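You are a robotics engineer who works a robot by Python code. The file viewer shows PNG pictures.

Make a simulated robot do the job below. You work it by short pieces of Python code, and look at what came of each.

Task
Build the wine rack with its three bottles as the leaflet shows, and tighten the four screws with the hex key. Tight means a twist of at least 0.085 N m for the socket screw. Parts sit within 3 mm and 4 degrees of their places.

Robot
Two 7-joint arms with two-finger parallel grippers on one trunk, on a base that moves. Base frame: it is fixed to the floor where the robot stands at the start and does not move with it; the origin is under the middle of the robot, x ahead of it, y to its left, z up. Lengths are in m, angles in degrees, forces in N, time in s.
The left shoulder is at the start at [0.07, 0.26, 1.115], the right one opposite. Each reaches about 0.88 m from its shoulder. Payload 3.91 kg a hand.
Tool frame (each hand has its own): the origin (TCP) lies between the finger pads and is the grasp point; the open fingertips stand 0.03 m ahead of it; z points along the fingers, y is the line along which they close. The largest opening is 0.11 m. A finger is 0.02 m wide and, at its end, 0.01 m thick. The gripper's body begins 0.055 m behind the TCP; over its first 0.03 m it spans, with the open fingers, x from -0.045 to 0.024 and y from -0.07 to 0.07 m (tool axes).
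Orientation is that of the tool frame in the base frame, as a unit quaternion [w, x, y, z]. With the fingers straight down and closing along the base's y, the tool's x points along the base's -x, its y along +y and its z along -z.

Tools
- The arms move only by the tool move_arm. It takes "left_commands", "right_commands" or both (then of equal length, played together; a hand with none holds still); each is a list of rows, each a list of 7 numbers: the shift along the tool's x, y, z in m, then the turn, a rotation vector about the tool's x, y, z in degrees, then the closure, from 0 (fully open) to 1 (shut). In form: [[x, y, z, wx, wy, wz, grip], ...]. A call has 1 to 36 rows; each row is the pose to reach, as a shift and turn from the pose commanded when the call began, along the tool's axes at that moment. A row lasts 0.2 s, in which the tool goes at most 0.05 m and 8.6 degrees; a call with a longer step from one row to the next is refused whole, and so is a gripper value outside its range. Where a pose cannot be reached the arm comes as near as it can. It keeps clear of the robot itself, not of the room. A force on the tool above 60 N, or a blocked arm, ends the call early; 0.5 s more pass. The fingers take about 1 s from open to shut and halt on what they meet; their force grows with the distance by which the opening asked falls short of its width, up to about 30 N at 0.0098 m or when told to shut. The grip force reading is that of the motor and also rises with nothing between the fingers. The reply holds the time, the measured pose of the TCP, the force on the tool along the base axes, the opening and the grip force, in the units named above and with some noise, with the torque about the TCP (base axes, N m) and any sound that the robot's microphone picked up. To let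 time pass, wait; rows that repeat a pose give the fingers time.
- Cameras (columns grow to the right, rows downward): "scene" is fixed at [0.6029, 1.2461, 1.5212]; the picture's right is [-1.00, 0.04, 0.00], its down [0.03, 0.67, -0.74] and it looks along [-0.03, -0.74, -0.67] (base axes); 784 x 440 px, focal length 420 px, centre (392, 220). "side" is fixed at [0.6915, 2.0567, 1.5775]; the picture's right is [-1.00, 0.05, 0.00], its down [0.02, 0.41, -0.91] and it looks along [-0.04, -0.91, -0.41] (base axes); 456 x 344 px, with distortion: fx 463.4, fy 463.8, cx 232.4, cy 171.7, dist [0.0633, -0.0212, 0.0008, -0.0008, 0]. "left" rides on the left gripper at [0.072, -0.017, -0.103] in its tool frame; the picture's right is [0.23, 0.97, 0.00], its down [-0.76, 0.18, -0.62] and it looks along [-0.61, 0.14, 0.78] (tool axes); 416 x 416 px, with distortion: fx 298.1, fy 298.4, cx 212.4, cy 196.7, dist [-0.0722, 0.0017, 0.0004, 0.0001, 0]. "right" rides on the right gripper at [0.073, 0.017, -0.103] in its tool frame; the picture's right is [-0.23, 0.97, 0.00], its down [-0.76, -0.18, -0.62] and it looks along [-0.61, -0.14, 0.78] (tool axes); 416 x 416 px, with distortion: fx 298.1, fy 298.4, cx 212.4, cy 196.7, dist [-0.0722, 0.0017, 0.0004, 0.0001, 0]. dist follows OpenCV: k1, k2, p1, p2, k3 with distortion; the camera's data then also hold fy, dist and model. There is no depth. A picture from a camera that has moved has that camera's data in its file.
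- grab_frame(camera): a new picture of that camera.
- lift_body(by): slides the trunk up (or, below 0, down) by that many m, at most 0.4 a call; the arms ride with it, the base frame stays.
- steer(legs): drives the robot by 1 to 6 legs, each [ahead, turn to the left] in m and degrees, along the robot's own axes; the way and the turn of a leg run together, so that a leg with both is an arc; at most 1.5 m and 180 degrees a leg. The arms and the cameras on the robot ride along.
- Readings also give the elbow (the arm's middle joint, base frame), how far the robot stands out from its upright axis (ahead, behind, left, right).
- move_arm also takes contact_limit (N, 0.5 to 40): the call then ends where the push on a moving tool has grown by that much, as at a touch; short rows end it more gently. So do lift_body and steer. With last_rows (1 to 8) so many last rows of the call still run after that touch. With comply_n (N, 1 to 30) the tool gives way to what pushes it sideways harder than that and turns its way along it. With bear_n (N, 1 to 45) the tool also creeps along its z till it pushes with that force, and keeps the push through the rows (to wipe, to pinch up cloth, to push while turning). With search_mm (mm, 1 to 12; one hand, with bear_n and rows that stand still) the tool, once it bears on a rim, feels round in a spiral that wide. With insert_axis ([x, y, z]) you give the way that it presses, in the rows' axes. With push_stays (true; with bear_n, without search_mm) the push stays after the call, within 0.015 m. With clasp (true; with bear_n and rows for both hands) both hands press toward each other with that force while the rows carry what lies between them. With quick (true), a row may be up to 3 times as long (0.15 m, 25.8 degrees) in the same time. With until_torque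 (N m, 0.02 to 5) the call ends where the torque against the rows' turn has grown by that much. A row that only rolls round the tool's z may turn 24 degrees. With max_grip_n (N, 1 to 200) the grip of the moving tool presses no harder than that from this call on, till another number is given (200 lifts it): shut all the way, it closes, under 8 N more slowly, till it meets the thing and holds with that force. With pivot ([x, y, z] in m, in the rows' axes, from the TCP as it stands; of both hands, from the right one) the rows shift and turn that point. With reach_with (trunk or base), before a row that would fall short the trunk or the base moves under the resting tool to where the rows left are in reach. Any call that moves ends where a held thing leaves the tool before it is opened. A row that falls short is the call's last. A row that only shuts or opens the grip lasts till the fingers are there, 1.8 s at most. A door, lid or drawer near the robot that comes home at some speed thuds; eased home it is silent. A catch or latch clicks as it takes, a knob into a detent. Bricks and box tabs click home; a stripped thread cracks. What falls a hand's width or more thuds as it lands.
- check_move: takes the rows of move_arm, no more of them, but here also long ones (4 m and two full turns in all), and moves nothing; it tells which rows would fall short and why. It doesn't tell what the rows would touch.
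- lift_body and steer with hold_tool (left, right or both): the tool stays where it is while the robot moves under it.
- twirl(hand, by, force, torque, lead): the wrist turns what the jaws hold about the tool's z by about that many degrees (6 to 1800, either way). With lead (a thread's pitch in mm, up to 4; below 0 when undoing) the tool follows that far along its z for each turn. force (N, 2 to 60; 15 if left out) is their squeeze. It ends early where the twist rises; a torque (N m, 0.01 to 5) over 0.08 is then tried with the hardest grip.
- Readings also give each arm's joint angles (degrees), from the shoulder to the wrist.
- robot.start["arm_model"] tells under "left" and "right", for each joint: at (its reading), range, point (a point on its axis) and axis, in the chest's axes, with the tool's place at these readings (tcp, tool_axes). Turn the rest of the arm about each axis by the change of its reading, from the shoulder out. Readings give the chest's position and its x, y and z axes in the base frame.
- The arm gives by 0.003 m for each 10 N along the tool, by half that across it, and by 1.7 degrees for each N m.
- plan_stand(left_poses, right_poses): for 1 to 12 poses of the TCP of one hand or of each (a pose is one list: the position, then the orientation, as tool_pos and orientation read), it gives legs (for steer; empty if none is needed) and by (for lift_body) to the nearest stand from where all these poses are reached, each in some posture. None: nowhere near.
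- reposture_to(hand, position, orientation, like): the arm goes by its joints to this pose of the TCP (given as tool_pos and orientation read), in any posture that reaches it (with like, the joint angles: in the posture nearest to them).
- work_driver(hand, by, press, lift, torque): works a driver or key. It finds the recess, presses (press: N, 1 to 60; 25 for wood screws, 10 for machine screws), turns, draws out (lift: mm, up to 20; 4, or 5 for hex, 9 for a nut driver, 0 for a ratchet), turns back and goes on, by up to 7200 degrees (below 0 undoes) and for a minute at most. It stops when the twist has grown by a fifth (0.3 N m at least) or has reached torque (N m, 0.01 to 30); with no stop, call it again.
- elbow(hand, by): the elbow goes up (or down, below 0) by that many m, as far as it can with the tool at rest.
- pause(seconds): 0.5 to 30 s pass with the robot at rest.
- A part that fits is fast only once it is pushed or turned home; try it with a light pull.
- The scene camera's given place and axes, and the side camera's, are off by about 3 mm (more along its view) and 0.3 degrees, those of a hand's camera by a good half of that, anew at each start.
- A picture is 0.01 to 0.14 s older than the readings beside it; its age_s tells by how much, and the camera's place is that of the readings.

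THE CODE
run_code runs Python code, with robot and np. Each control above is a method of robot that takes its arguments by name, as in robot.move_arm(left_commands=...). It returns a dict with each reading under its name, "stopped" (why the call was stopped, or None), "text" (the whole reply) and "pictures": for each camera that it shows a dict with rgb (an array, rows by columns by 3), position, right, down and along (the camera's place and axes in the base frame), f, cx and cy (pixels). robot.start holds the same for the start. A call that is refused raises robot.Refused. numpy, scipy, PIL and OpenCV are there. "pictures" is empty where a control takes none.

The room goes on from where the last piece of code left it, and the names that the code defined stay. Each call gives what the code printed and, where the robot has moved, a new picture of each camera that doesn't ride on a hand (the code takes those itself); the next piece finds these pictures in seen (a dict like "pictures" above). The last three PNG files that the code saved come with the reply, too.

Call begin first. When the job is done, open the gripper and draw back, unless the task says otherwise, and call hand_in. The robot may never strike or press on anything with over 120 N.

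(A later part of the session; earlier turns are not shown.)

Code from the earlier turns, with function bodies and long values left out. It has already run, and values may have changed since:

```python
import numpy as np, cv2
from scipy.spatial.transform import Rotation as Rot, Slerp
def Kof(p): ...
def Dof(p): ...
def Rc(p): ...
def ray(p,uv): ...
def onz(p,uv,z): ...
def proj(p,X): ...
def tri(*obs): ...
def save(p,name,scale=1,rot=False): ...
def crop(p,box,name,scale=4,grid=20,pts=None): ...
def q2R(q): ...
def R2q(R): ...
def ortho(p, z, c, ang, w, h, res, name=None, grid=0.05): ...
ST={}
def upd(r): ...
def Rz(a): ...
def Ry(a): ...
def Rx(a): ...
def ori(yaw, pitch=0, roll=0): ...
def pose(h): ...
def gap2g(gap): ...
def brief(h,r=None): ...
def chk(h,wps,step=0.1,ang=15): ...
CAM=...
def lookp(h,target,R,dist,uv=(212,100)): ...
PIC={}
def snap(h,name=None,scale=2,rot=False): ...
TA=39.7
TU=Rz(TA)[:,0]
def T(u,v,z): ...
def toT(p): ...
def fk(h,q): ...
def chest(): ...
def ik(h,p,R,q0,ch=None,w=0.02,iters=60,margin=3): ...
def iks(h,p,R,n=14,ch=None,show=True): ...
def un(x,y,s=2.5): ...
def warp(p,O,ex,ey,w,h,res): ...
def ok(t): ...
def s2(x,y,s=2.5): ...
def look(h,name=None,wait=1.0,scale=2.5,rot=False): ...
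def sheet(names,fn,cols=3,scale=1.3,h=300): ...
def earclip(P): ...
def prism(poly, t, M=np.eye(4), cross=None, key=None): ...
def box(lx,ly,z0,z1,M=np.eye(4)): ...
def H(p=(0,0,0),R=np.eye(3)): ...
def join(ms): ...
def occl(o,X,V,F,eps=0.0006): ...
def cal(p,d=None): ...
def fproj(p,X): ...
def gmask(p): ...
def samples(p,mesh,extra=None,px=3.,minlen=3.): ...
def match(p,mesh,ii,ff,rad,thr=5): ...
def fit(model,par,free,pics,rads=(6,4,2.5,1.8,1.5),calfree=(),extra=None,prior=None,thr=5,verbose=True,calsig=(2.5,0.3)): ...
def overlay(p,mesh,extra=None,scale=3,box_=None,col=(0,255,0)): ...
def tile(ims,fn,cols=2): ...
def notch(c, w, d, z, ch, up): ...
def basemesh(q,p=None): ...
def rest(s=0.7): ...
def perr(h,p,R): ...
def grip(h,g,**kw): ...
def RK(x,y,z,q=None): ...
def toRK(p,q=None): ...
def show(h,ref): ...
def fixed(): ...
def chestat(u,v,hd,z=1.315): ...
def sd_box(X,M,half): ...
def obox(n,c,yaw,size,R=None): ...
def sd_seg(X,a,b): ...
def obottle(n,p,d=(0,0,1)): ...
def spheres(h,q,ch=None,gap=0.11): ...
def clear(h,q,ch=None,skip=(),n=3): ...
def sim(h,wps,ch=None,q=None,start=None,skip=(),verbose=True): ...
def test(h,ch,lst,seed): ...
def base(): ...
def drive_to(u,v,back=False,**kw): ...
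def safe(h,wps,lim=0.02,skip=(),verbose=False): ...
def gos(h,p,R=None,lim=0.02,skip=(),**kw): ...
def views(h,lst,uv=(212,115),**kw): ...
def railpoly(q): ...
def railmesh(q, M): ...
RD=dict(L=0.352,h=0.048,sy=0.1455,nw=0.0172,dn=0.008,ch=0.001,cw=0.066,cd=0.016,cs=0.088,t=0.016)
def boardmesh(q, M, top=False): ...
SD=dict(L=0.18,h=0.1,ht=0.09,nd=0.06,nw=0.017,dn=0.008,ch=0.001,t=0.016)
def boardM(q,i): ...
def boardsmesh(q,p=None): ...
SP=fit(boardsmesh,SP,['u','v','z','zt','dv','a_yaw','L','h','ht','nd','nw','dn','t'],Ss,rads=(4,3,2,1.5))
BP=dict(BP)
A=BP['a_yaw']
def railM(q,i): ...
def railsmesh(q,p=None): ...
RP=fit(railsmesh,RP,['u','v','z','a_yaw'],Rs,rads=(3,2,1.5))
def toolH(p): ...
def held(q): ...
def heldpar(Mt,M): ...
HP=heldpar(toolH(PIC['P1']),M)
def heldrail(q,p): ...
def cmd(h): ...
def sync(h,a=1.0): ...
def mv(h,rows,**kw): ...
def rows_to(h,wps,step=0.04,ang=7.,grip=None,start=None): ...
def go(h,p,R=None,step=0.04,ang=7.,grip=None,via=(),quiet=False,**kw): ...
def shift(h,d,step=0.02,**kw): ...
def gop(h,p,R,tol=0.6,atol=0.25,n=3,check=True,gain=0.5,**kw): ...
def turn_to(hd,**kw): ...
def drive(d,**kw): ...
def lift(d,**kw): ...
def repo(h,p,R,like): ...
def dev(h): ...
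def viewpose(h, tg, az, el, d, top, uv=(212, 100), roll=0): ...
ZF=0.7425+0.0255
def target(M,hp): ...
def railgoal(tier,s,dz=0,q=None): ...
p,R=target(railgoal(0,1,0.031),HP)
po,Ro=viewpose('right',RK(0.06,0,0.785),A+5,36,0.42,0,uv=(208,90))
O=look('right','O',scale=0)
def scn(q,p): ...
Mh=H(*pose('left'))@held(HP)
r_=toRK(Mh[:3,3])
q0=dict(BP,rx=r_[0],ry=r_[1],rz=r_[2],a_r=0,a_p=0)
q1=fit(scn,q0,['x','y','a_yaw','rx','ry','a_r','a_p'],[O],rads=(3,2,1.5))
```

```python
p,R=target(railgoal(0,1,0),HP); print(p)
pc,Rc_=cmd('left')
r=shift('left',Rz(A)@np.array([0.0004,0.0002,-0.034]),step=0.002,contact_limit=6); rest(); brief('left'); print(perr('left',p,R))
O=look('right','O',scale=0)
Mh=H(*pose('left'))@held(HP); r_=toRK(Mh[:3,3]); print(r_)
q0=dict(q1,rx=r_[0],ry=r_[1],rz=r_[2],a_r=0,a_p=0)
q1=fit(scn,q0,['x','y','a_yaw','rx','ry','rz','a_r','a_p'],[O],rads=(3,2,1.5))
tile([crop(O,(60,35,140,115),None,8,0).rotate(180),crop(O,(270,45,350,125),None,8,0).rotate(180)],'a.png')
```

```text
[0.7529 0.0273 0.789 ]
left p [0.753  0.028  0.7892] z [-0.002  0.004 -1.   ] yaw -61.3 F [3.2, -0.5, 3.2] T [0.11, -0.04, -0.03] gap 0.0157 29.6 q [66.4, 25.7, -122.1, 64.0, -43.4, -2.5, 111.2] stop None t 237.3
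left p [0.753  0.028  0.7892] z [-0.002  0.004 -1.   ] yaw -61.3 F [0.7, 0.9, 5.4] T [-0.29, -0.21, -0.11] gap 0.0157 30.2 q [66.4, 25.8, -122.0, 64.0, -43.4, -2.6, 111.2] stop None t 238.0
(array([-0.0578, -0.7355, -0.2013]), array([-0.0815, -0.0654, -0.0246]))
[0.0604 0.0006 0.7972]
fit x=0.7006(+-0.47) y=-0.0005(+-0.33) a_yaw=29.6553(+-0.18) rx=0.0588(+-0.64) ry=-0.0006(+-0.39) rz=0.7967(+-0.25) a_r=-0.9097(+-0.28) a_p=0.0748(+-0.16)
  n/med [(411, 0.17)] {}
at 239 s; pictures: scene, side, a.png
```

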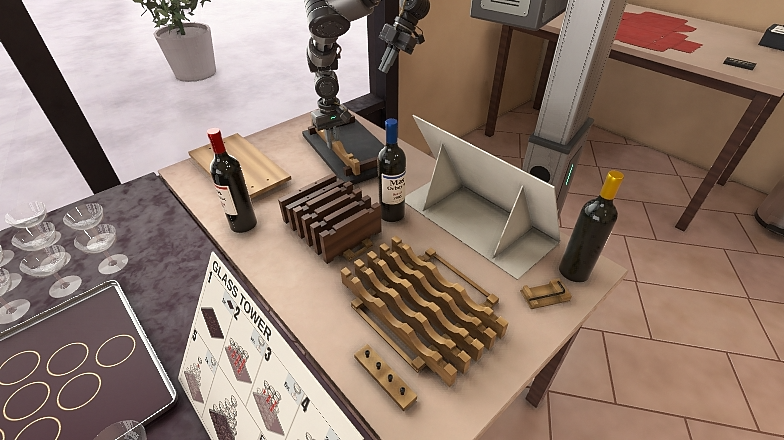

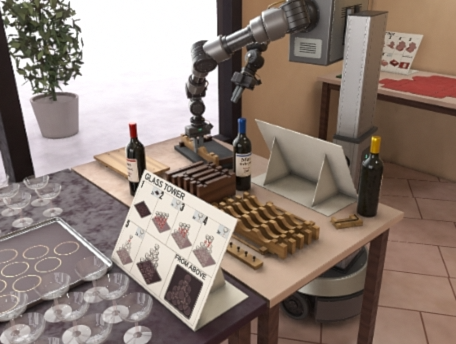

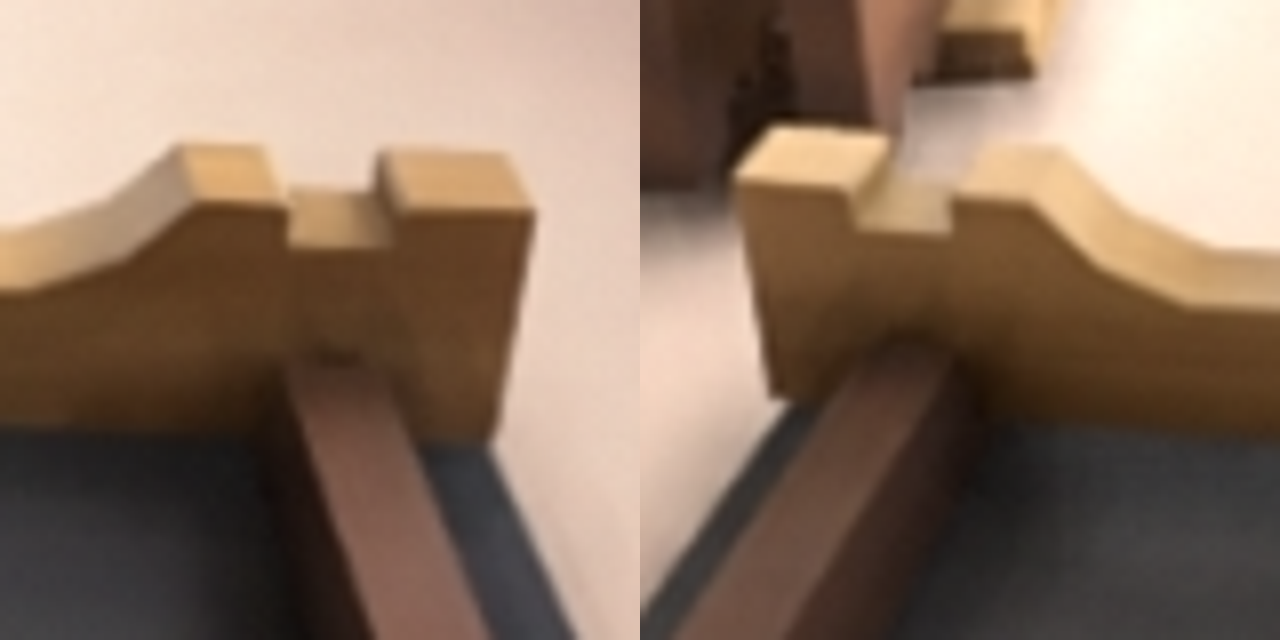

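```python
r=shift('left',[0,0,-0.002],step=0.001); rest(); brief('left')
r=shift('left',[0,0,0.0035],step=0.002); rest(); brief('left')
grip('left',gap2g(0.03)); rest(0.5); brief('left')
shift('left',[0,0,0.08],step=0.02,quiet=True)
def rackmesh(q,p=None):
    ms=[basemesh(q)]
    for name in PLACED:
        ms.append(partmesh(name,partM(name,q)))
    return join(ms)
ZR=[ZF-0.016+0.045+0.108*k for k in range(3)]
ZB=[ZR[0]-0.016+0.095,ZR[1]-0.016+0.095,ZR[2]-0.016+0.08]
def partM(name,q):
    k=int(name[1]);s=1 if name[2]=='+' else -1;g=lambda a:q.get(a+name,0.)
    if name[0]=='r': return H(RK(0.06*s+g('x'),g('y'),ZR[k]+g('z'),q),Rz(q['a_yaw']-90+g('a_z'))@Ry(g('a_p'))@Rx(g('a_r')))
    if name[0]=='b': return H(RK(g('x'),0.145*s+g('y'),ZB[k]+g('z'),q),Rz(q['a_yaw']-180+g('a_z'))@Ry(g('a_p'))@Rx(g('a_r')))
def partmesh(name,M): return railmesh(RD,M) if name[0]=='r' else boardmesh(SD,M,name[1]=='2')
PLACED=['r0+']
def checkpart(name,pics,keys=('x','y','z','a_z','a_p'),rads=(4,2.5,1.5),**kw):
    q=dict(BP); q.update({k+name:0. for k in keys})
    return fit(rackmesh,q,['x','y','a_yaw']+[k+name for k in keys],pics,rads=rads,**kw)
def park_right():
    c,C=chest(); hd=base()[2]
    gos('right',c+C@np.array([0.38,-0.42,-0.22]),ori(TA+hd+95,0),quiet=True)
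O=look('right','O',scale=0)
park_right()
gos('left',RK(0,0,0.98),ori(A-140,-5),grip=0.0,quiet=True)
views('left',[('V0',RK(0,0,0.77),A-180-13,-12,0.42)])
q=checkpart('r0+',[PIC['V0'],O])
overlay(PIC['V0'],rackmesh(q),scale=3,box_=(0,0,416,220)).save('a.png')
```

```text
left p [0.753  0.028  0.7892] z [-0.002  0.004 -1.   ] yaw -61.3 F [1.9, 1.0, 8.2] T [-0.09, -0.11, -0.05] gap 0.0157 30.2 q [66.3, 25.7, -122.0, 63.8, -43.4, -2.4, 111.1] stop None t 239.5
left p [0.753  0.028  0.7892] z [-0.002  0.004 -1.   ] yaw -61.3 F [1.8, 1.7, 11.1] T [0.07, -0.03, -0.02] gap 0.0157 29.8 q [66.3, 25.7, -122.0, 63.7, -43.5, -2.4, 111.0] stop None t 240.2
left p [0.753  0.028  0.7891] z [-0.002  0.004 -1.   ] yaw -61.3 F [2.1, -0.7, 3.8] T [0.03, -0.05, -0.05] gap 0.0157 29.9 q [66.4, 25.8, -121.9, 64.1, -43.5, -2.7, 111.1] stop None t 240.8
left p [0.753  0.028  0.7891] z [-0.002  0.004 -1.   ] yaw -61.3 F [2.5, 1.3, 4.3] T [0.02, -0.02, -0.03] gap 0.0157 30.4 q [66.4, 25.8, -121.9, 64.0, -43.5, -2.6, 111.1] stop None t 241.5
left p [0.7533 0.0281 0.7891] z [-0.003  0.002 -1.   ] yaw -61.4 F [0.3, -0.1, -0.1] T [-0.01, 0.01, -0.01] gap 0.0295 0.1 q [66.3, 25.8, -121.8, 63.9, -43.5, -2.4, 110.9] stop None t 242.9
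V0 [ 0.573 -0.443  1.066] [ 104.   31. -126.  114.  -68.   -8.   44.] [(0.25, 'leaflet', 'body')]
fit x=0.7005(+-0.07) y=-0.0001(+-0.07) a_yaw=28.7340(+-0.04) xr0+=-0.0007(+-0.11) yr0+=-0.0003(+-0.15) zr0+=-0.0007(+-0.11) a_zr0+=0.0388(+-0.06) a_pr0+=0.0617(+-0.06)
  n/med [(620, 0.24), (419, 0.17)] {}
at 254 s; pictures: scene, side, a.png
```

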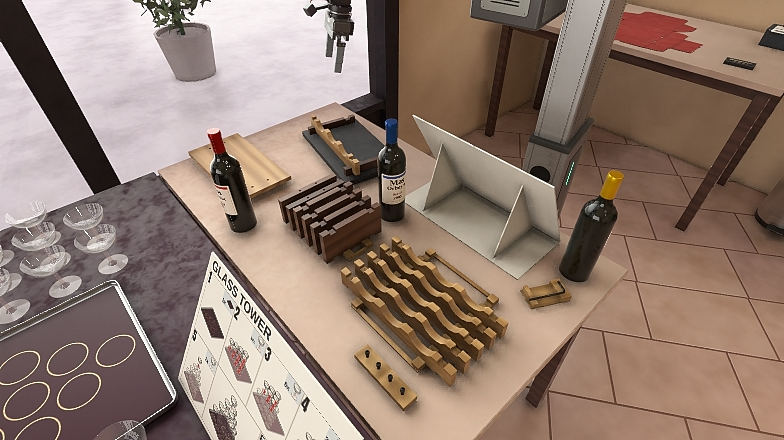

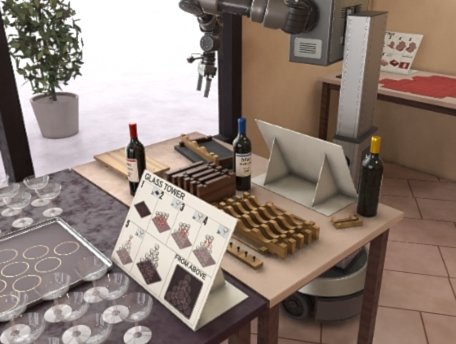

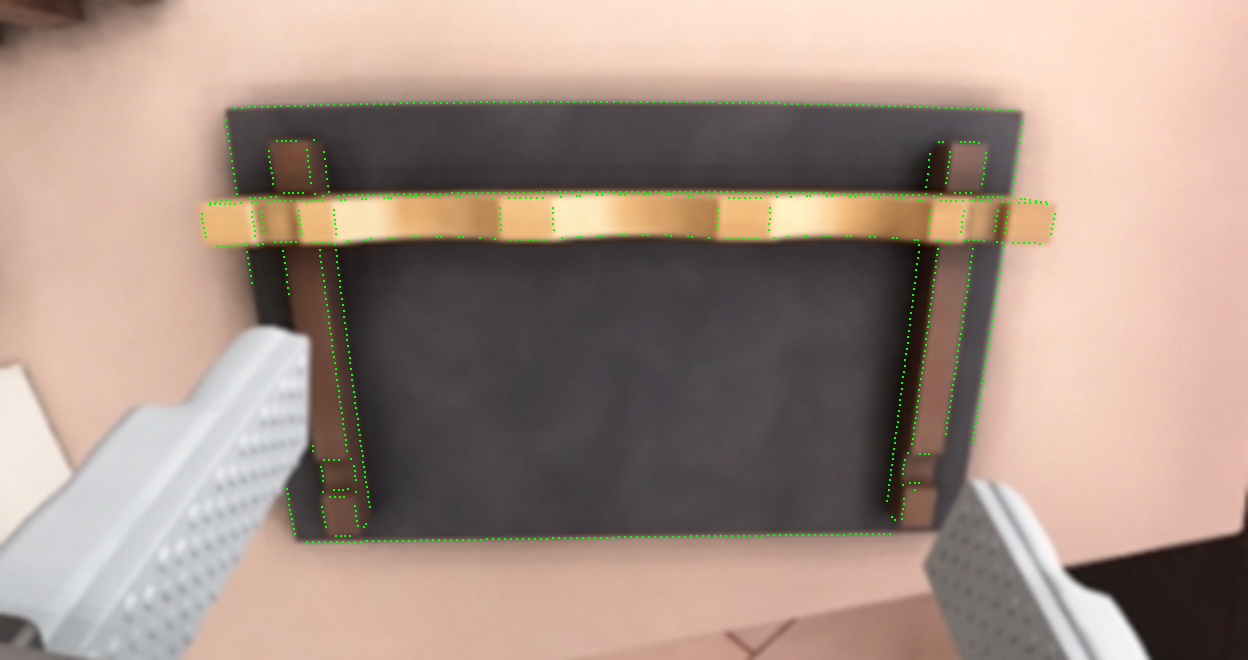

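```python
h2=fit(heldrail,HP,['hx','hy','a_z'],[PIC['P2']],rads=(6,4,2,2),thr=3)
HXB=h2['hx']-0.0009; print(HXB)
def pick_rail(i,hd=-28,ztrav=1.14):
    global HP
    c,C=chest()
    gos('left',T(0.66,-0.40,ztrav),ori(TA-135,0),grip=gap2g(0.026),quiet=True)
    turn_to(hd)
    M=railM(RP,i); yw=TA-90+RP['a_yaw']
    gos('left',M[:3,3]+[0,0,0.075],ori(yw),via=[(np.r_[M[:2,3],ztrav-0.04]+0.02*TU*(i<2),ori(yw))],quiet=True)
    p=look('left','P0',scale=0)
    q=fit(railsmesh,RP,['u','v','z','a_yaw'],[p],rads=(6,4,2,2),prior={'z':0.0003})
    M=railM(q,i); yw=TA-90+q['a_yaw']; tp=M[:3,3]
    assert np.linalg.norm(tp-railM(RP,i)[:3,3])<0.005
    sync('left',0.6)
    gop('left',tp+[0,0,0.02],ori(yw),tol=0.9,atol=0.3,n=2,skip=('rails','table'))
    r=go('left',tp+[0,0,-0.010],ori(yw),step=0.005,contact_limit=5,quiet=True); rest(); print(perr('left',tp+[0,0,-0.010],ori(yw)))
    assert not r['stopped']
    grip('left',1.0); p1=look('left','P1',scale=0); brief('left')
    assert 0.013<ST['left_finger_gap']<0.018
    HP=heldpar(toolH(p1),M); print({k:round(float(v),4) for k,v in HP.items()})
    HP.update(hy=0.,a_z=0.,a_x=0.); HP['hz']+=0.0007
    shift('left',[0,0,0.03],step=0.005,quiet=True); p2=look('left','P2',scale=0); brief('left')
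    h2=fit(heldrail,HP,['hx','hy','a_z'],[p2],rads=(8,5,3,2),thr=3)
    HP['hx']=h2['hx']-HXB; print('hx',HP['hx'])
    RP['have']=[k for k in RP['have'] if k!=i]
    shift('left',[0,0,0.08],quiet=True)
    gos('left',T(0.77,0.17,ztrav),ori(TA-90),quiet=True)
    overlay(p2,heldrail(h2,p2),scale=1.5).save('a.png')
pick_rail(1)
turn_to(-78)
```

```text
fit hx=0.0012(+-0.12) hy=0.0007(+-0.13) a_z=0.1659(+-0.15)
  n/med [(136, 0.29)] {}
0.00030157597575993086
base [  0.198  -0.016 -28.   ] None
fit u=0.8085(+-0.05) v=0.1817(+-0.05) z=0.7744(+-0.10) a_yaw=-0.2380(+-0.03)
  n/med [(713, 0.22)] {}
err mm [-1.4   1.62  0.22] deg [-0.09 -0.46 -0.23] n 1
(array([1.797 , 1.3172, 1.6183]), array([-0.0921, -0.4635, -0.2273]))
left p [0.4582 0.6171 0.7628] z [-0.006  0.001 -1.   ] yaw -50.3 F [1.1, 2.1, 0.7] T [0.04, -0.02, 0.0] gap 0.0157 29.9 q [58.8, 47.4, -120.4, 79.2, -34.2, -11.6, 59.9] stop None t 273.7
{'hx': -0.0001, 'hy': 0.0018, 'hz': -0.0116, 'a_z': 0.2279, 'a_y': -0.2615, 'a_x': -0.2509}
left p [0.4593 0.6179 0.7933] z [-0.008  0.002 -1.   ] yaw -50.3 F [0.1, -0.2, -1.9] T [0.05, 0.01, 0.0] gap 0.0157 30.0 q [62.2, 50.6, -119.4, 85.4, -38.0, -13.4, 61.1] stop None t 276.4
fit hx=0.0011(+-0.13) hy=-0.0005(+-0.15) a_z=0.4629(+-0.16)
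  n/med [(134, 0.25)] {}
hx 0.0008093882323624815
base [  0.193  -0.015 -80.8  ] None
at 284 s; pictures: scene, side, a.png
```

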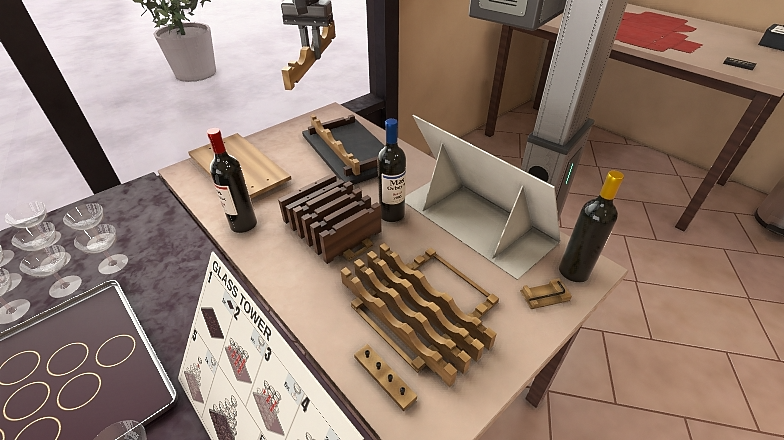

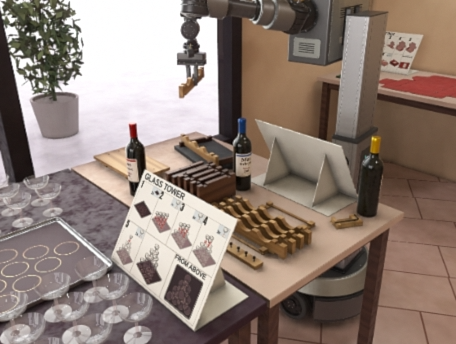

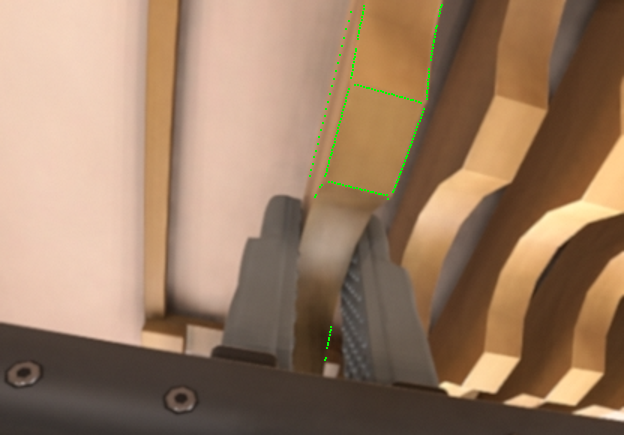

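```python
def goal(name,dz=0): 
    M=partM(name,BP); M[2,3]+=dz; return M
def offs(name,hp=None):
    Mh=H(*pose('left'))@held(hp or HP); G=partM(name,BP); d=toRK(Mh[:3,3])-toRK(G[:3,3])
    e=Rot.from_matrix(G[:3,:3].T@Mh[:3,:3]).as_euler('ZYX',degrees=True)
    return {'x'+name:d[0],'y'+name:d[1],'z'+name:d[2],'a_z'+name:e[0],'a_p'+name:e[1],'a_r'+name:e[2]}
def fmt(o,name): return ' '.join(f"{k}={o[k+name]*(1 if k.startswith('a_') else 1000):.2f}" for k in('x','y','z','a_z','a_p','a_r'))
def observe(tg,az=5,el=36,d=0.42,uv=(208,100),top=0,via=()):
    po,Ro=viewpose('right',tg,A+az,el,d,top,uv=uv)
    gos('right',po,Ro,via=via,grip=0.97,quiet=True)
def lefthand(p=None):
    tp,R=pose('left');g=ST['left_finger_gap']/2;M=H(tp,R)
    return join([box(0.024,0.018,-0.06,0.032,M@H((0,s*(g+0.008),0))) for s in(-1,1)]+[box(0.08,0.15,-0.2,-0.053,M@H((-0.01,0,0))),box(0.05,0.05,-0.135,-0.085,M@H((0.075,-0.017,0)))])
def measure(name,fn='a.png',zfree=False):
    O=look('right','O',scale=0); o=offs(name); print('by readings',fmt(o,name))
    PLACED.append(name)
    try:
        q=dict(BP,**o); ks=['x','y','a_z','a_p']+(['z'] if zfree else [])
        ex=lefthand()
        q=fit(rackmesh,q,['x','y','a_yaw']+[k+name for k in ks],[O],rads=(4,2.5,1.5),extra=ex,prior={'a_yaw':0.05,'x':0.0005,'y':0.0005})
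        print('by picture ',fmt(q,name),'| base shift',(Rz(A).T@np.array([q['x']-BP['x'],q['y']-BP['y'],0])*1000).round(1),round(q['a_yaw']-BP['a_yaw'],2))
        if fn: overlay(O,rackmesh(q),extra=ex,scale=2.5,box_=(0,0,416,230)).rotate(180).save(fn)
    finally: PLACED.pop()
    return q
def hover(name,ztop=1.08,dz=0.026):
    p,R=target(goal(name,dz),HP)
    gos('left',np.r_[p[:2],max(ztop,p[2]+0.03)],R,quiet=True)
    gos('left',p+[0,0,0.02],R,quiet=True,skip=('table','rack')); rest(); sync('left',0.8)
    gop('left',p,R,skip=('table','rack'),tol=0.6,atol=0.2,n=3)
hover('r0-')
observe(RK(-0.04,0,0.785),el=40,d=0.40,via=[(T(0.15,-0.52,1.08),ori(TA+20,10))])
q=measure('r0-')
```

```text
err mm [-0.14  0.61 -0.43] deg [0.17 0.03 0.13] n 2
by readings x=0.41 y=0.04 z=25.93 a_z=-0.13 a_p=-0.16 a_r=-0.06
fit x=0.6995(+-0.12) y=-0.0015(+-0.12) a_yaw=28.8984(+-0.05) xr0-=0.0005(+-0.17) yr0-=-0.0010(+-0.49) a_zr0-=-0.3090(+-0.30) a_pr0-=-0.2222(+-0.26)
  n/med [(654, 0.28)] {}
by picture  x=0.52 y=-1.00 z=25.93 a_z=-0.31 a_p=-0.22 a_r=-0.06 | base shift [-0.6 -0.1  0. ] 0.26
at 298 s; pictures: scene, side, a.png
```

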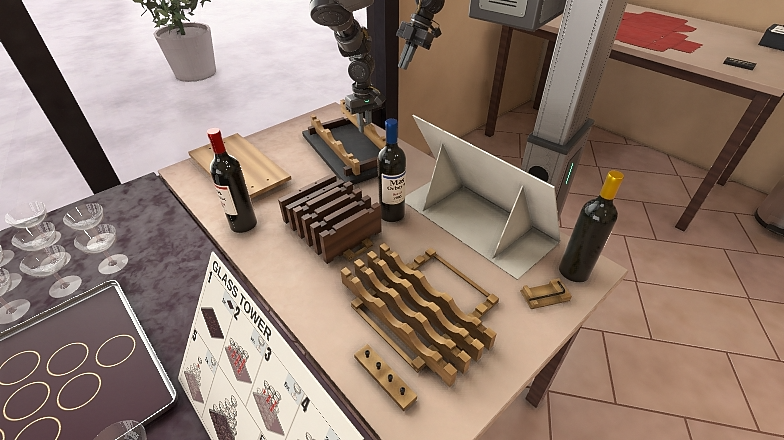

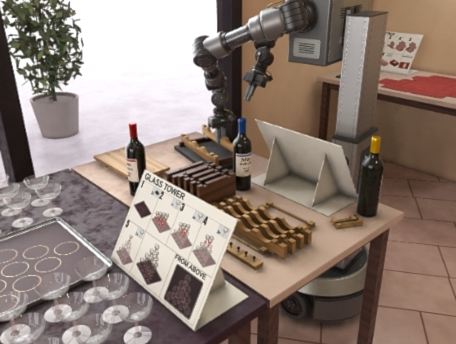

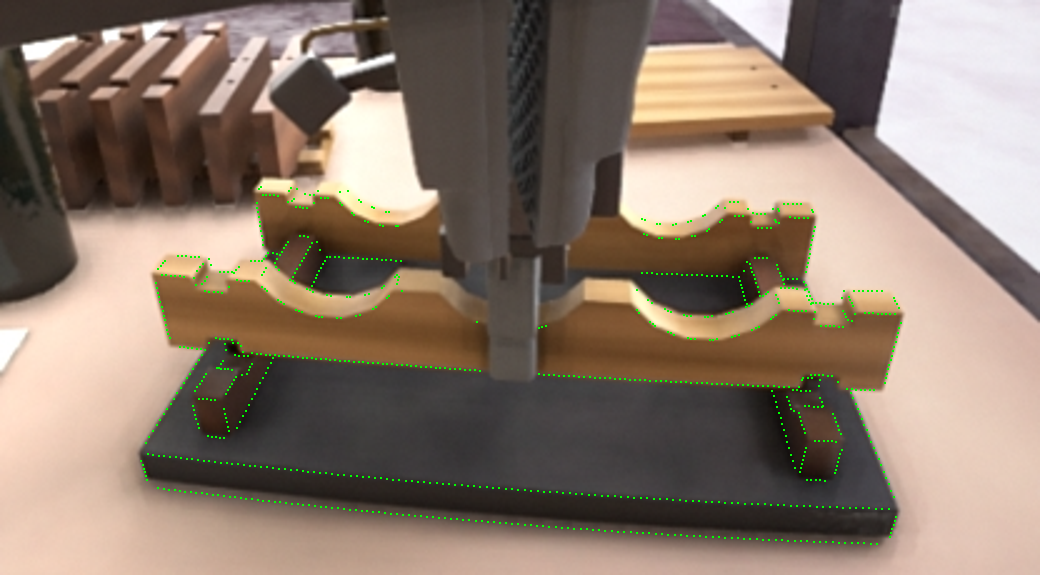

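```python
BP['tb']=0.018
def lower(name,corr=(0,0),lim=6,yaw=0):
    o=offs(name); dz=-(o['z'+name]+0.003)
    p,R=cmd('left')
    if abs(corr[0])+abs(corr[1])+abs(yaw)>0:
        go('left',p+Rz(A)@np.array([corr[0],corr[1],-0.003]),Rz(yaw)@R,quiet=True); dz+=0.003
    r=shift('left',[0,0,dz],step=0.002,contact_limit=lim,quiet=True); rest(); brief('left')
    o=offs(name); print(fmt(o,name)); return o['z'+name]
def press(name,F=10):
    for i in range(4):
        f=ST['left_contact_force'][2]
        if f>F-2: break
        shift('left',[0,0,-min(0.0025,(F-f)*0.0003)],step=0.001,quiet=True); rest(0.5)
    print('pressed',ST['left_contact_force'],ST['left_ft_torque'],fmt(offs(name),name)); return offs(name)['z'+name]
def release(name,gap=0.03,up=0.08):
    f=ST['left_contact_force'][2]
    shift('left',[0,0,max(0,f-2)*0.0003],step=0.002,quiet=True)
    grip('left',gap2g(gap)); rest(0.5)
    shift('left',[0,0,up],step=0.02,quiet=True); PLACED.append(name)
z=lower('r0-',(-0.0003,0.0005))
if z<0.002:
    z=press('r0-')
    if abs(z)<0.0015:
        release('r0-'); O=look('right','O',scale=0); park_right()
        gos('left',RK(0,0,0.98),ori(A-140,-5),grip=0.0,quiet=True)
        views('left',[('V0',RK(0,0,0.77),A-180-13,-12,0.42)])
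        q=checkpart('r0-',[PIC['V0'],O])
        overlay(PIC['V0'],rackmesh(q),scale=2.5,box_=(0,0,416,220)).save('a.png')
```

```text
left p [ 0.6491 -0.0294  0.7868] z [-0.001  0.003 -1.   ] yaw -61.5 F [0.0, 1.1, 0.7] T [0.15, 0.06, 0.01] gap 0.0157 30.4 q [66.7, 19.2, -124.5, 76.4, -44.5, -12.4, 128.4] stop stopped in row 13 (left hand): the force on the tool changed by as much as was asked; the commanded pose now lies on the row's line, as far along as the tool got t 301.9
left p [ 0.649  -0.0294  0.7868] z [-0.002  0.001 -1.   ] yaw -61.5 F [0.3, -0.3, -0.4] T [0.32, 0.18, 0.02] gap 0.0157 30.2 q [66.7, 19.2, -124.5, 76.5, -44.5, -12.4, 128.4] stop None t 302.6
x=1.63 y=0.40 z=0.73 a_z=-0.13 a_p=-0.16 a_r=-0.06
pressed [0.4, 2.8, 8.6] [0.35, 0.13, 0.06] x=1.38 y=0.41 z=0.63 a_z=-0.13 a_p=-0.20 a_r=0.10
V0 [ 0.572 -0.445  1.064] [ 104.   33. -125.  115.  -69.   -9.   45.] [(0.251, 'leaflet', 'body')]
fit x=0.6990(+-0.06) y=-0.0012(+-0.08) a_yaw=28.7410(+-0.03) xr0-=0.0005(+-0.09) yr0-=-0.0009(+-0.19) zr0-=0.0018(+-0.10) a_zr0-=0.0032(+-0.06) a_pr0-=-0.0062(+-0.06)
  n/med [(770, 0.28), (739, 0.26)] {}
at 319 s; pictures: scene, side, a.png
```

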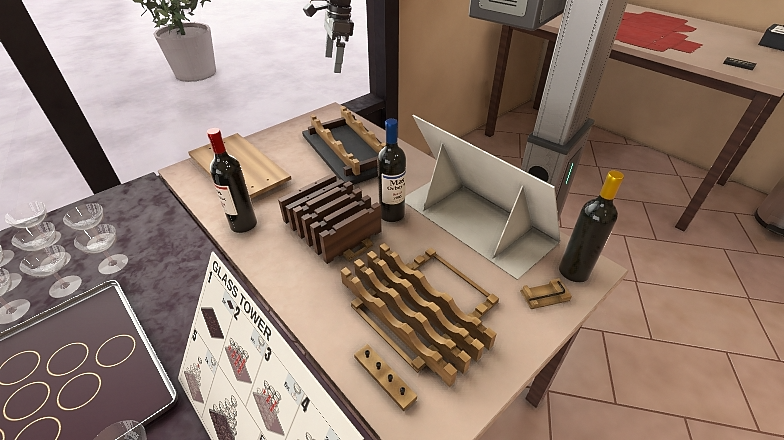

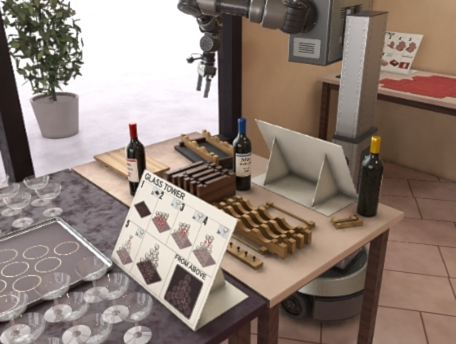

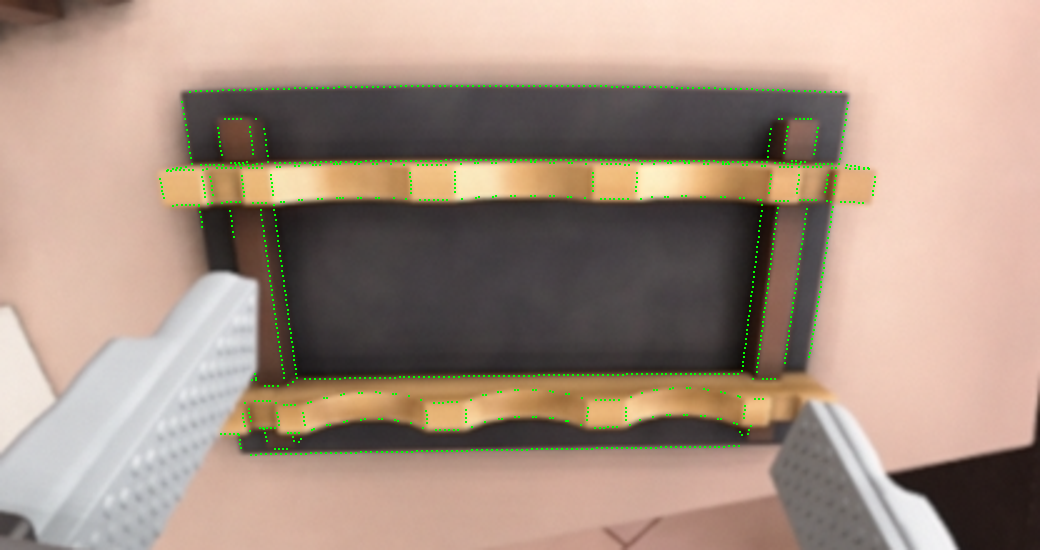

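```python
def relcheck(names,pics,keys=('x','y','z','a_z','a_p'),extra=None,rads=(4,2.5,1.5),mesh=None,more={}):
    mesh=mesh or rackmesh
    for i,p in enumerate(pics): p['idx']=i
    def m(q,p):
        i=p['idx'];V,E,F=mesh(q);c=RK(0,0,0.85)
        Rr=Rot.from_rotvec([q['a_cx%d'%i],q['a_cy%d'%i],q['a_cz%d'%i]],degrees=True).as_matrix()
        return (V-c)@Rr.T+c+np.array([q['cx%d'%i],q['cy%d'%i],q['cz%d'%i]]),E,F
    m.perpic=True
    q=dict(BP,**more);free=list(more);pr={}
    for i in range(len(pics)):
        for k in('cx','cy','cz','a_cx','a_cy','a_cz'): q[k+str(i)]=0.;free.append(k+str(i));pr[k+str(i)]=0.1 if k[0]=='a' else 0.0006
    for n in names:
        for k in keys: q[k+n]=0.;free.append(k+n)
    q=fit(m,q,free,pics,rads=rads,extra=extra,prior=pr,verbose=False)
    for n in names: print(n,' '.join(f"{k}={q[k+n]*(1 if k.startswith('a_') else 1000):.2f}" for k in keys))
    print('pic shifts',[(Rz(A).T@np.array([q['cx%d'%i],q['cy%d'%i],q['cz%d'%i]])*1000).round(1).tolist()+[round(q['a_cz%d'%i],2)] for i in range(len(pics))])
    return q,m
d=views('left',[('V1',RK(0,0.13,0.785),A-270-13,20,0.27),('V2',RK(0,-0.13,0.785),A-90-13,20,0.27)])
q,m=relcheck(['r0+','r0-'],[PIC['V0'],PIC['V1'],PIC['V2'],O])
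sheet(d,'a.png',2,2,240)
```

```text
V1 [ 0.534 -0.396  0.909] [  82.   22. -128.   90.  -66.    4.  -55.] [(0.216, 'leaflet', 'body')]
V2 [ 0.539 -0.501  0.91 ] [ 59.  43. -85.  93. -52. -26.  94.] [(0.183, 'blue', 'upper')]
r0+ x=-0.03 y=0.55 z=1.83 a_z=-0.02 a_p=0.05
r0- x=0.46 y=-0.21 z=1.65 a_z=-0.10 a_p=-0.04
pic shifts [[-1.9, -0.4, -0.3, 0.03], [-1.3, 0.8, 0.8, -0.22], [0.2, 0.2, 0.3, -0.12], [-1.2, -0.4, 0.4, 0.26]]
at 330 s; pictures: scene, side, a.png
```

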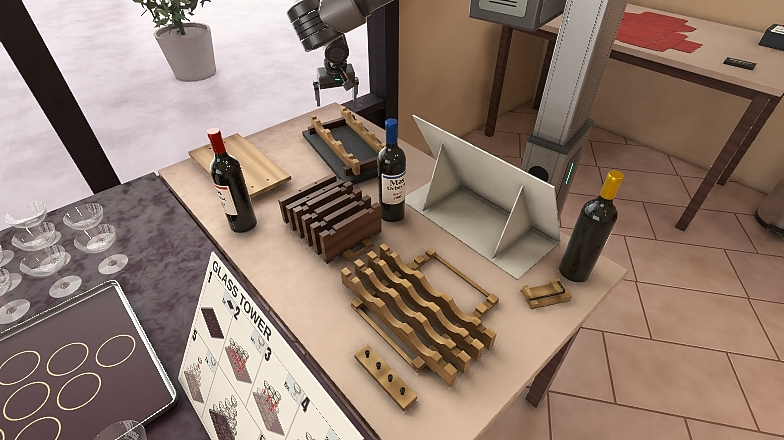

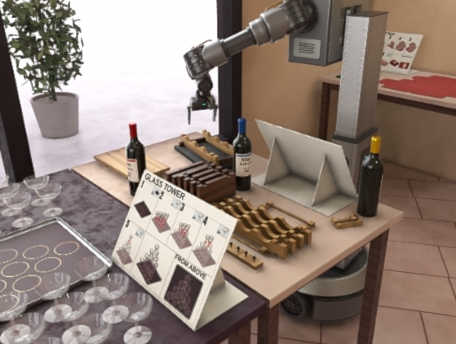

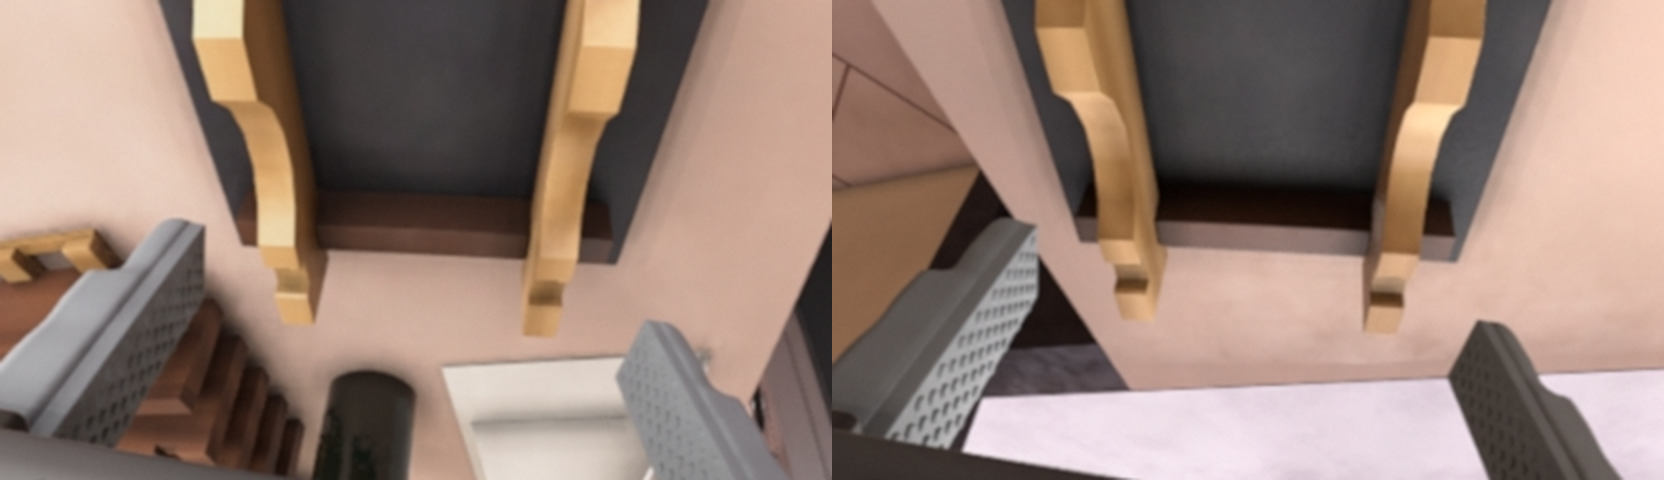

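```python
obox('rack',RK(0,0,0.76),A,(0.21,0.358,0.075))
obox('top',T(0.9,-0.6,0.74),TA,(0.2,0.37,0.035))
gos('left',T(0.72,-0.38,0.9),ori(TA-180),grip=1.0,quiet=True)
gos('left',T(0.74,-0.37,0.768),ori(TA-180),skip=('table','rack','boards','top'),quiet=True); rest()
r=shift('left',[0,0,-0.025],step=0.001,contact_limit=3); rest(); brief('left')
shift('left',[0,0,0.2],step=0.04,quiet=True); grip('left',0.0)
for n,tg,az,el,d,top in [('W0',T(0.983,-0.375,0.86),TA-5,45,0.42,1),('W1',T(0.983,-0.375,0.86),TA-50,50,0.42,1),('W2',T(0.657,-0.105,0.86),TA+120,58,0.42,0)]:
    p,R=viewpose('left',tg,az,el,d,top,uv=(212,115))
    try: gos('left',p,R,quiet=True)
    except RuntimeError: continue
    look('left',n,scale=0)
sheet(['W0','W1','W2'],'a.png')
```

```text
left p [0.8043 0.1874 0.75  ] z [-0.001  0.002 -1.   ] yaw -140.0 F [0.3, -1.3, 0.1] T [0.02, 0.01, -0.06] gap 0.0003 23.4 q [52.0, 44.9, -105.7, 59.9, -40.0, -3.4, 8.1] stop stopped in row 20 (left hand): the force on the tool changed by as much as was asked; the commanded pose now lies on the row's line, as far along as the tool got t 339.4
left p [0.8042 0.1873 0.75  ] z [-0.001  0.002 -1.   ] yaw -140.0 F [0.6, -0.1, 0.1] T [0.03, -0.01, 0.0] gap 0.0003 23.5 q [52.0, 44.9, -105.7, 59.9, -40.0, -3.4, 8.1] stop None t 340.1
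NOT MOVED left hand would fall short: row 6, 7, 8 (row 6: joint 3, 5 at its end (1 is at the shoulder); short by 0.008 m and 5.0 degrees; another posture of the arm reaches the last pose; with reach_with the robot looks for a place from which the rows are in reach)
at 351 s; pictures: scene, side, a.png
```

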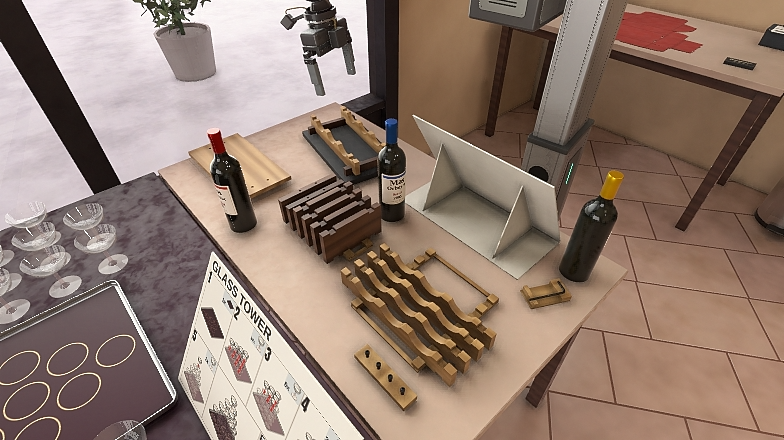

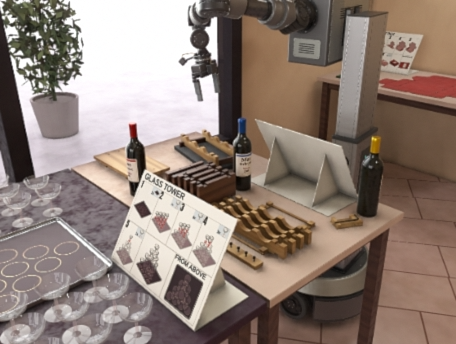

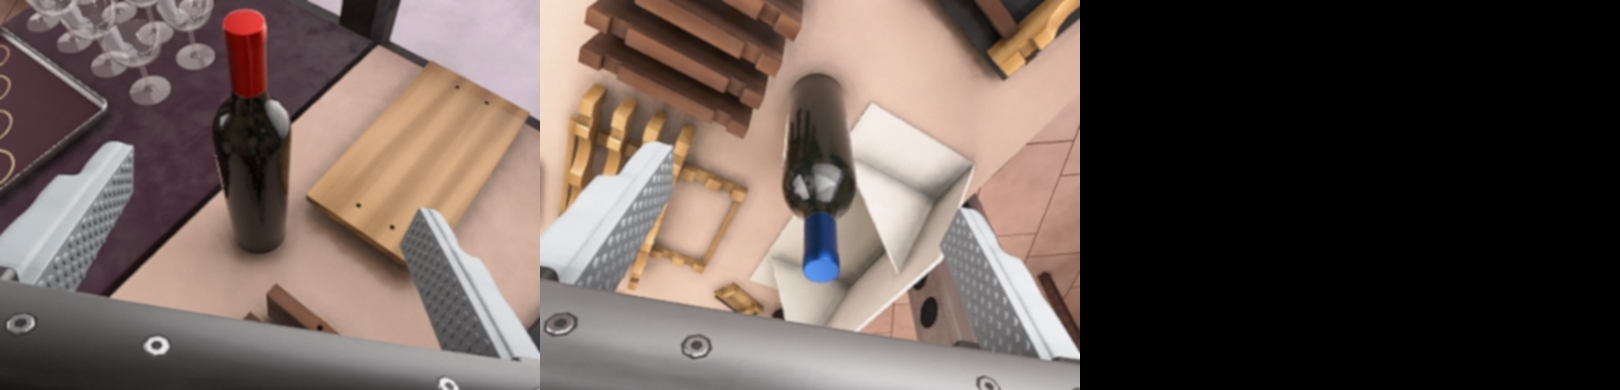

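```python
ZT=0.720
S1,D1=fixed()
def allmesh(q,p=None): return join([rackmesh(BP),railsmesh(RP),boardsmesh(SP)])
fit(allmesh,{'x':0},[],[S1],rads=(4,3,2,1.5),calfree=['scene'],calsig=(4,0.3))
PROF=np.array([(0,0.034),(0.004,0.037),(0.1,0.037),(0.187,0.037),(0.2,0.035),(0.21,0.030),(0.22,0.0225),(0.23,0.017),(0.24,0.0148),(0.246,0.0148),(0.3,0.0148)])
def bottlemesh(M,p,prof=None,n=20):
    prof=PROF if prof is None else prof
    o=(np.array(cal(p)['position'])-M[:3,3])@M[:3,:3];ph=np.arctan2(o[1],o[0]);D=np.hypot(o[0],o[1])
    an=np.linspace(0,2*np.pi,n,endpoint=False);V=[];E=[];F=[]
    for z,r in prof: V+=[(0.985*r*np.cos(a),0.985*r*np.sin(a),z) for a in an]
    for k in range(len(prof)-1):
        for i in range(n):
            j=(i+1)%n;F+=[(k*n+i,k*n+j,(k+1)*n+j),(k*n+i,(k+1)*n+j,(k+1)*n+i)]
    for k in(0,len(prof)-1): F+=[(k*n,k*n+i,k*n+i+1) for i in range(1,n-1)]
    for k in(0,len(prof)-2,len(prof)-1):
        b=len(V);z,r=prof[k];m=16 if k==0 else 10
        V+=[(1.01*r*np.cos(a),1.01*r*np.sin(a),z) for a in np.linspace(0,2*np.pi,m,endpoint=False)];E+=[(b+i,b+(i+1)%m) for i in range(m)]
    for k in (1,2,3,4,5,6,7,9):
        (z0,r0),(z1,r1)=prof[k],prof[k+1];sl=(r1-r0)/(z1-z0);c=(r0+sl*(o[2]-z0))/D
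        a=np.arccos(np.clip(c,-0.999,0.999))
        for s in(-1,1):
            b=len(V);V+=[(r*np.cos(ph+s*a),r*np.sin(ph+s*a),z) for z,r in((z0,r0),(z1,r1))];E.append((b,b+1))
    return np.array(V)@M[:3,:3].T+M[:3,3],np.array(E),np.array(F)
def standing(q,p):
    pr=PROF.copy(); pr[:,0]*=q.get('H',0.3)/0.3; pr[:4,1]+=q.get('dr',0); return bottlemesh(H(T(q['u'],q['v'],ZT)),p,pr)
standing.perpic=True
BOT={}
BOT['red']=fit(standing,dict(u=0.983,v=-0.375,H=0.3,dr=0.),['u','v','H','dr'],[PIC['W1'],S1,D1],rads=(8,5,3,2))
BOT['blue']=fit(standing,dict(u=0.657,v=-0.105,H=0.3,dr=0.),['u','v','H','dr'],[PIC['W2'],S1,D1],rads=(8,5,3,2))
BOT['yellow']=fit(standing,dict(u=0.482,v=0.367,H=0.3,dr=0.),['u','v'],[S1,D1],rads=(8,5,3,2))
tile([overlay(PIC['W1'],standing(BOT['red'],PIC['W1']),scale=3.5,box_=(130,0,260,230)),overlay(PIC['W2'],standing(BOT['blue'],PIC['W2']),scale=3.5,box_=(150,20,280,250)),
overlay(S1,standing(BOT['red'],S1),scale=6,box_=(195,115,270,245)),overlay(S1,standing(BOT['yellow'],S1),scale=6,box_=(555,160,630,290))],'a.png',4)
```

```text
fit 
  n/med [(1085, 0.19)] {'scene': array([ 1.26,  4.73,  4.32,  0.22, -0.14, -0.16])}
fit u=0.9814(+-0.26) v=-0.3812(+-0.35) H=0.2716(+-0.98) dr=-0.0003(+-0.32)
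  n/med [(37, 0.18), (55, 0.36), (26, 0.84)] {}
fit u=0.6526(+-0.20) v=-0.1035(+-0.28) H=0.2984(+-0.35) dr=-0.0021(+-0.17)
  n/med [(85, 0.43), (66, 0.32), (30, 0.89)] {}
fit u=0.4622(+-0.93) v=0.3593(+-0.33)
  n/med [(73, 0.47), (43, 0.49)] {}
at 351 s; pictures: a.png
```

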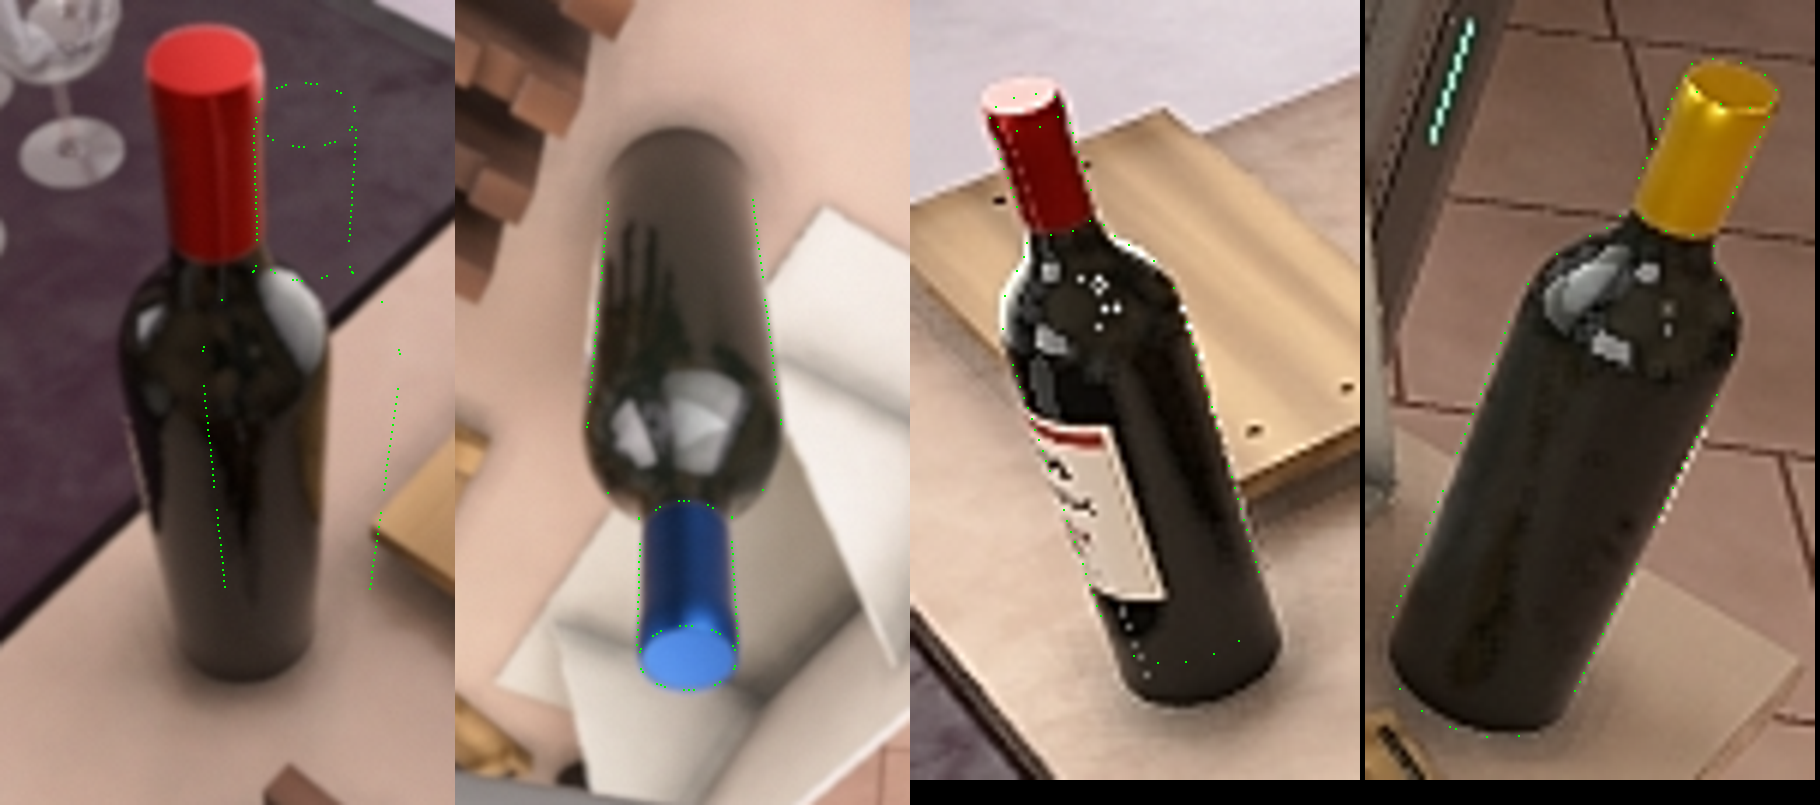

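```python
X,e=tri((cal(PIC['W1']),(188,17)),(cal(S1),(213,130.5))); print(toT(X),e)
BOT['red']=fit(standing,dict(u=toT(X)[0],v=toT(X)[1],H=0.3,dr=0.),['u','v','H','dr'],[PIC['W1'],S1],rads=(4,3,2))
print(toT(onz(cal(S1),(615,174.5),ZT+0.3)))
tile([overlay(PIC['W1'],standing(BOT['red'],PIC['W1']),scale=3.5,box_=(130,0,260,230)),overlay(S1,standing(BOT['red'],S1),scale=6,box_=(195,115,270,245))],'a.png',4)
```

```text
[ 0.9909 -0.3513  1.017 ] [0.0017, 0.0017]
fit u=0.9904(+-0.23) v=-0.3511(+-0.27) H=0.3000(+-0.36) dr=-0.0013(+-0.15)
  n/med [(103, 0.34), (67, 0.41)] {}
[0.4667 0.3605 1.02  ]
at 351 s; pictures: a.png
```

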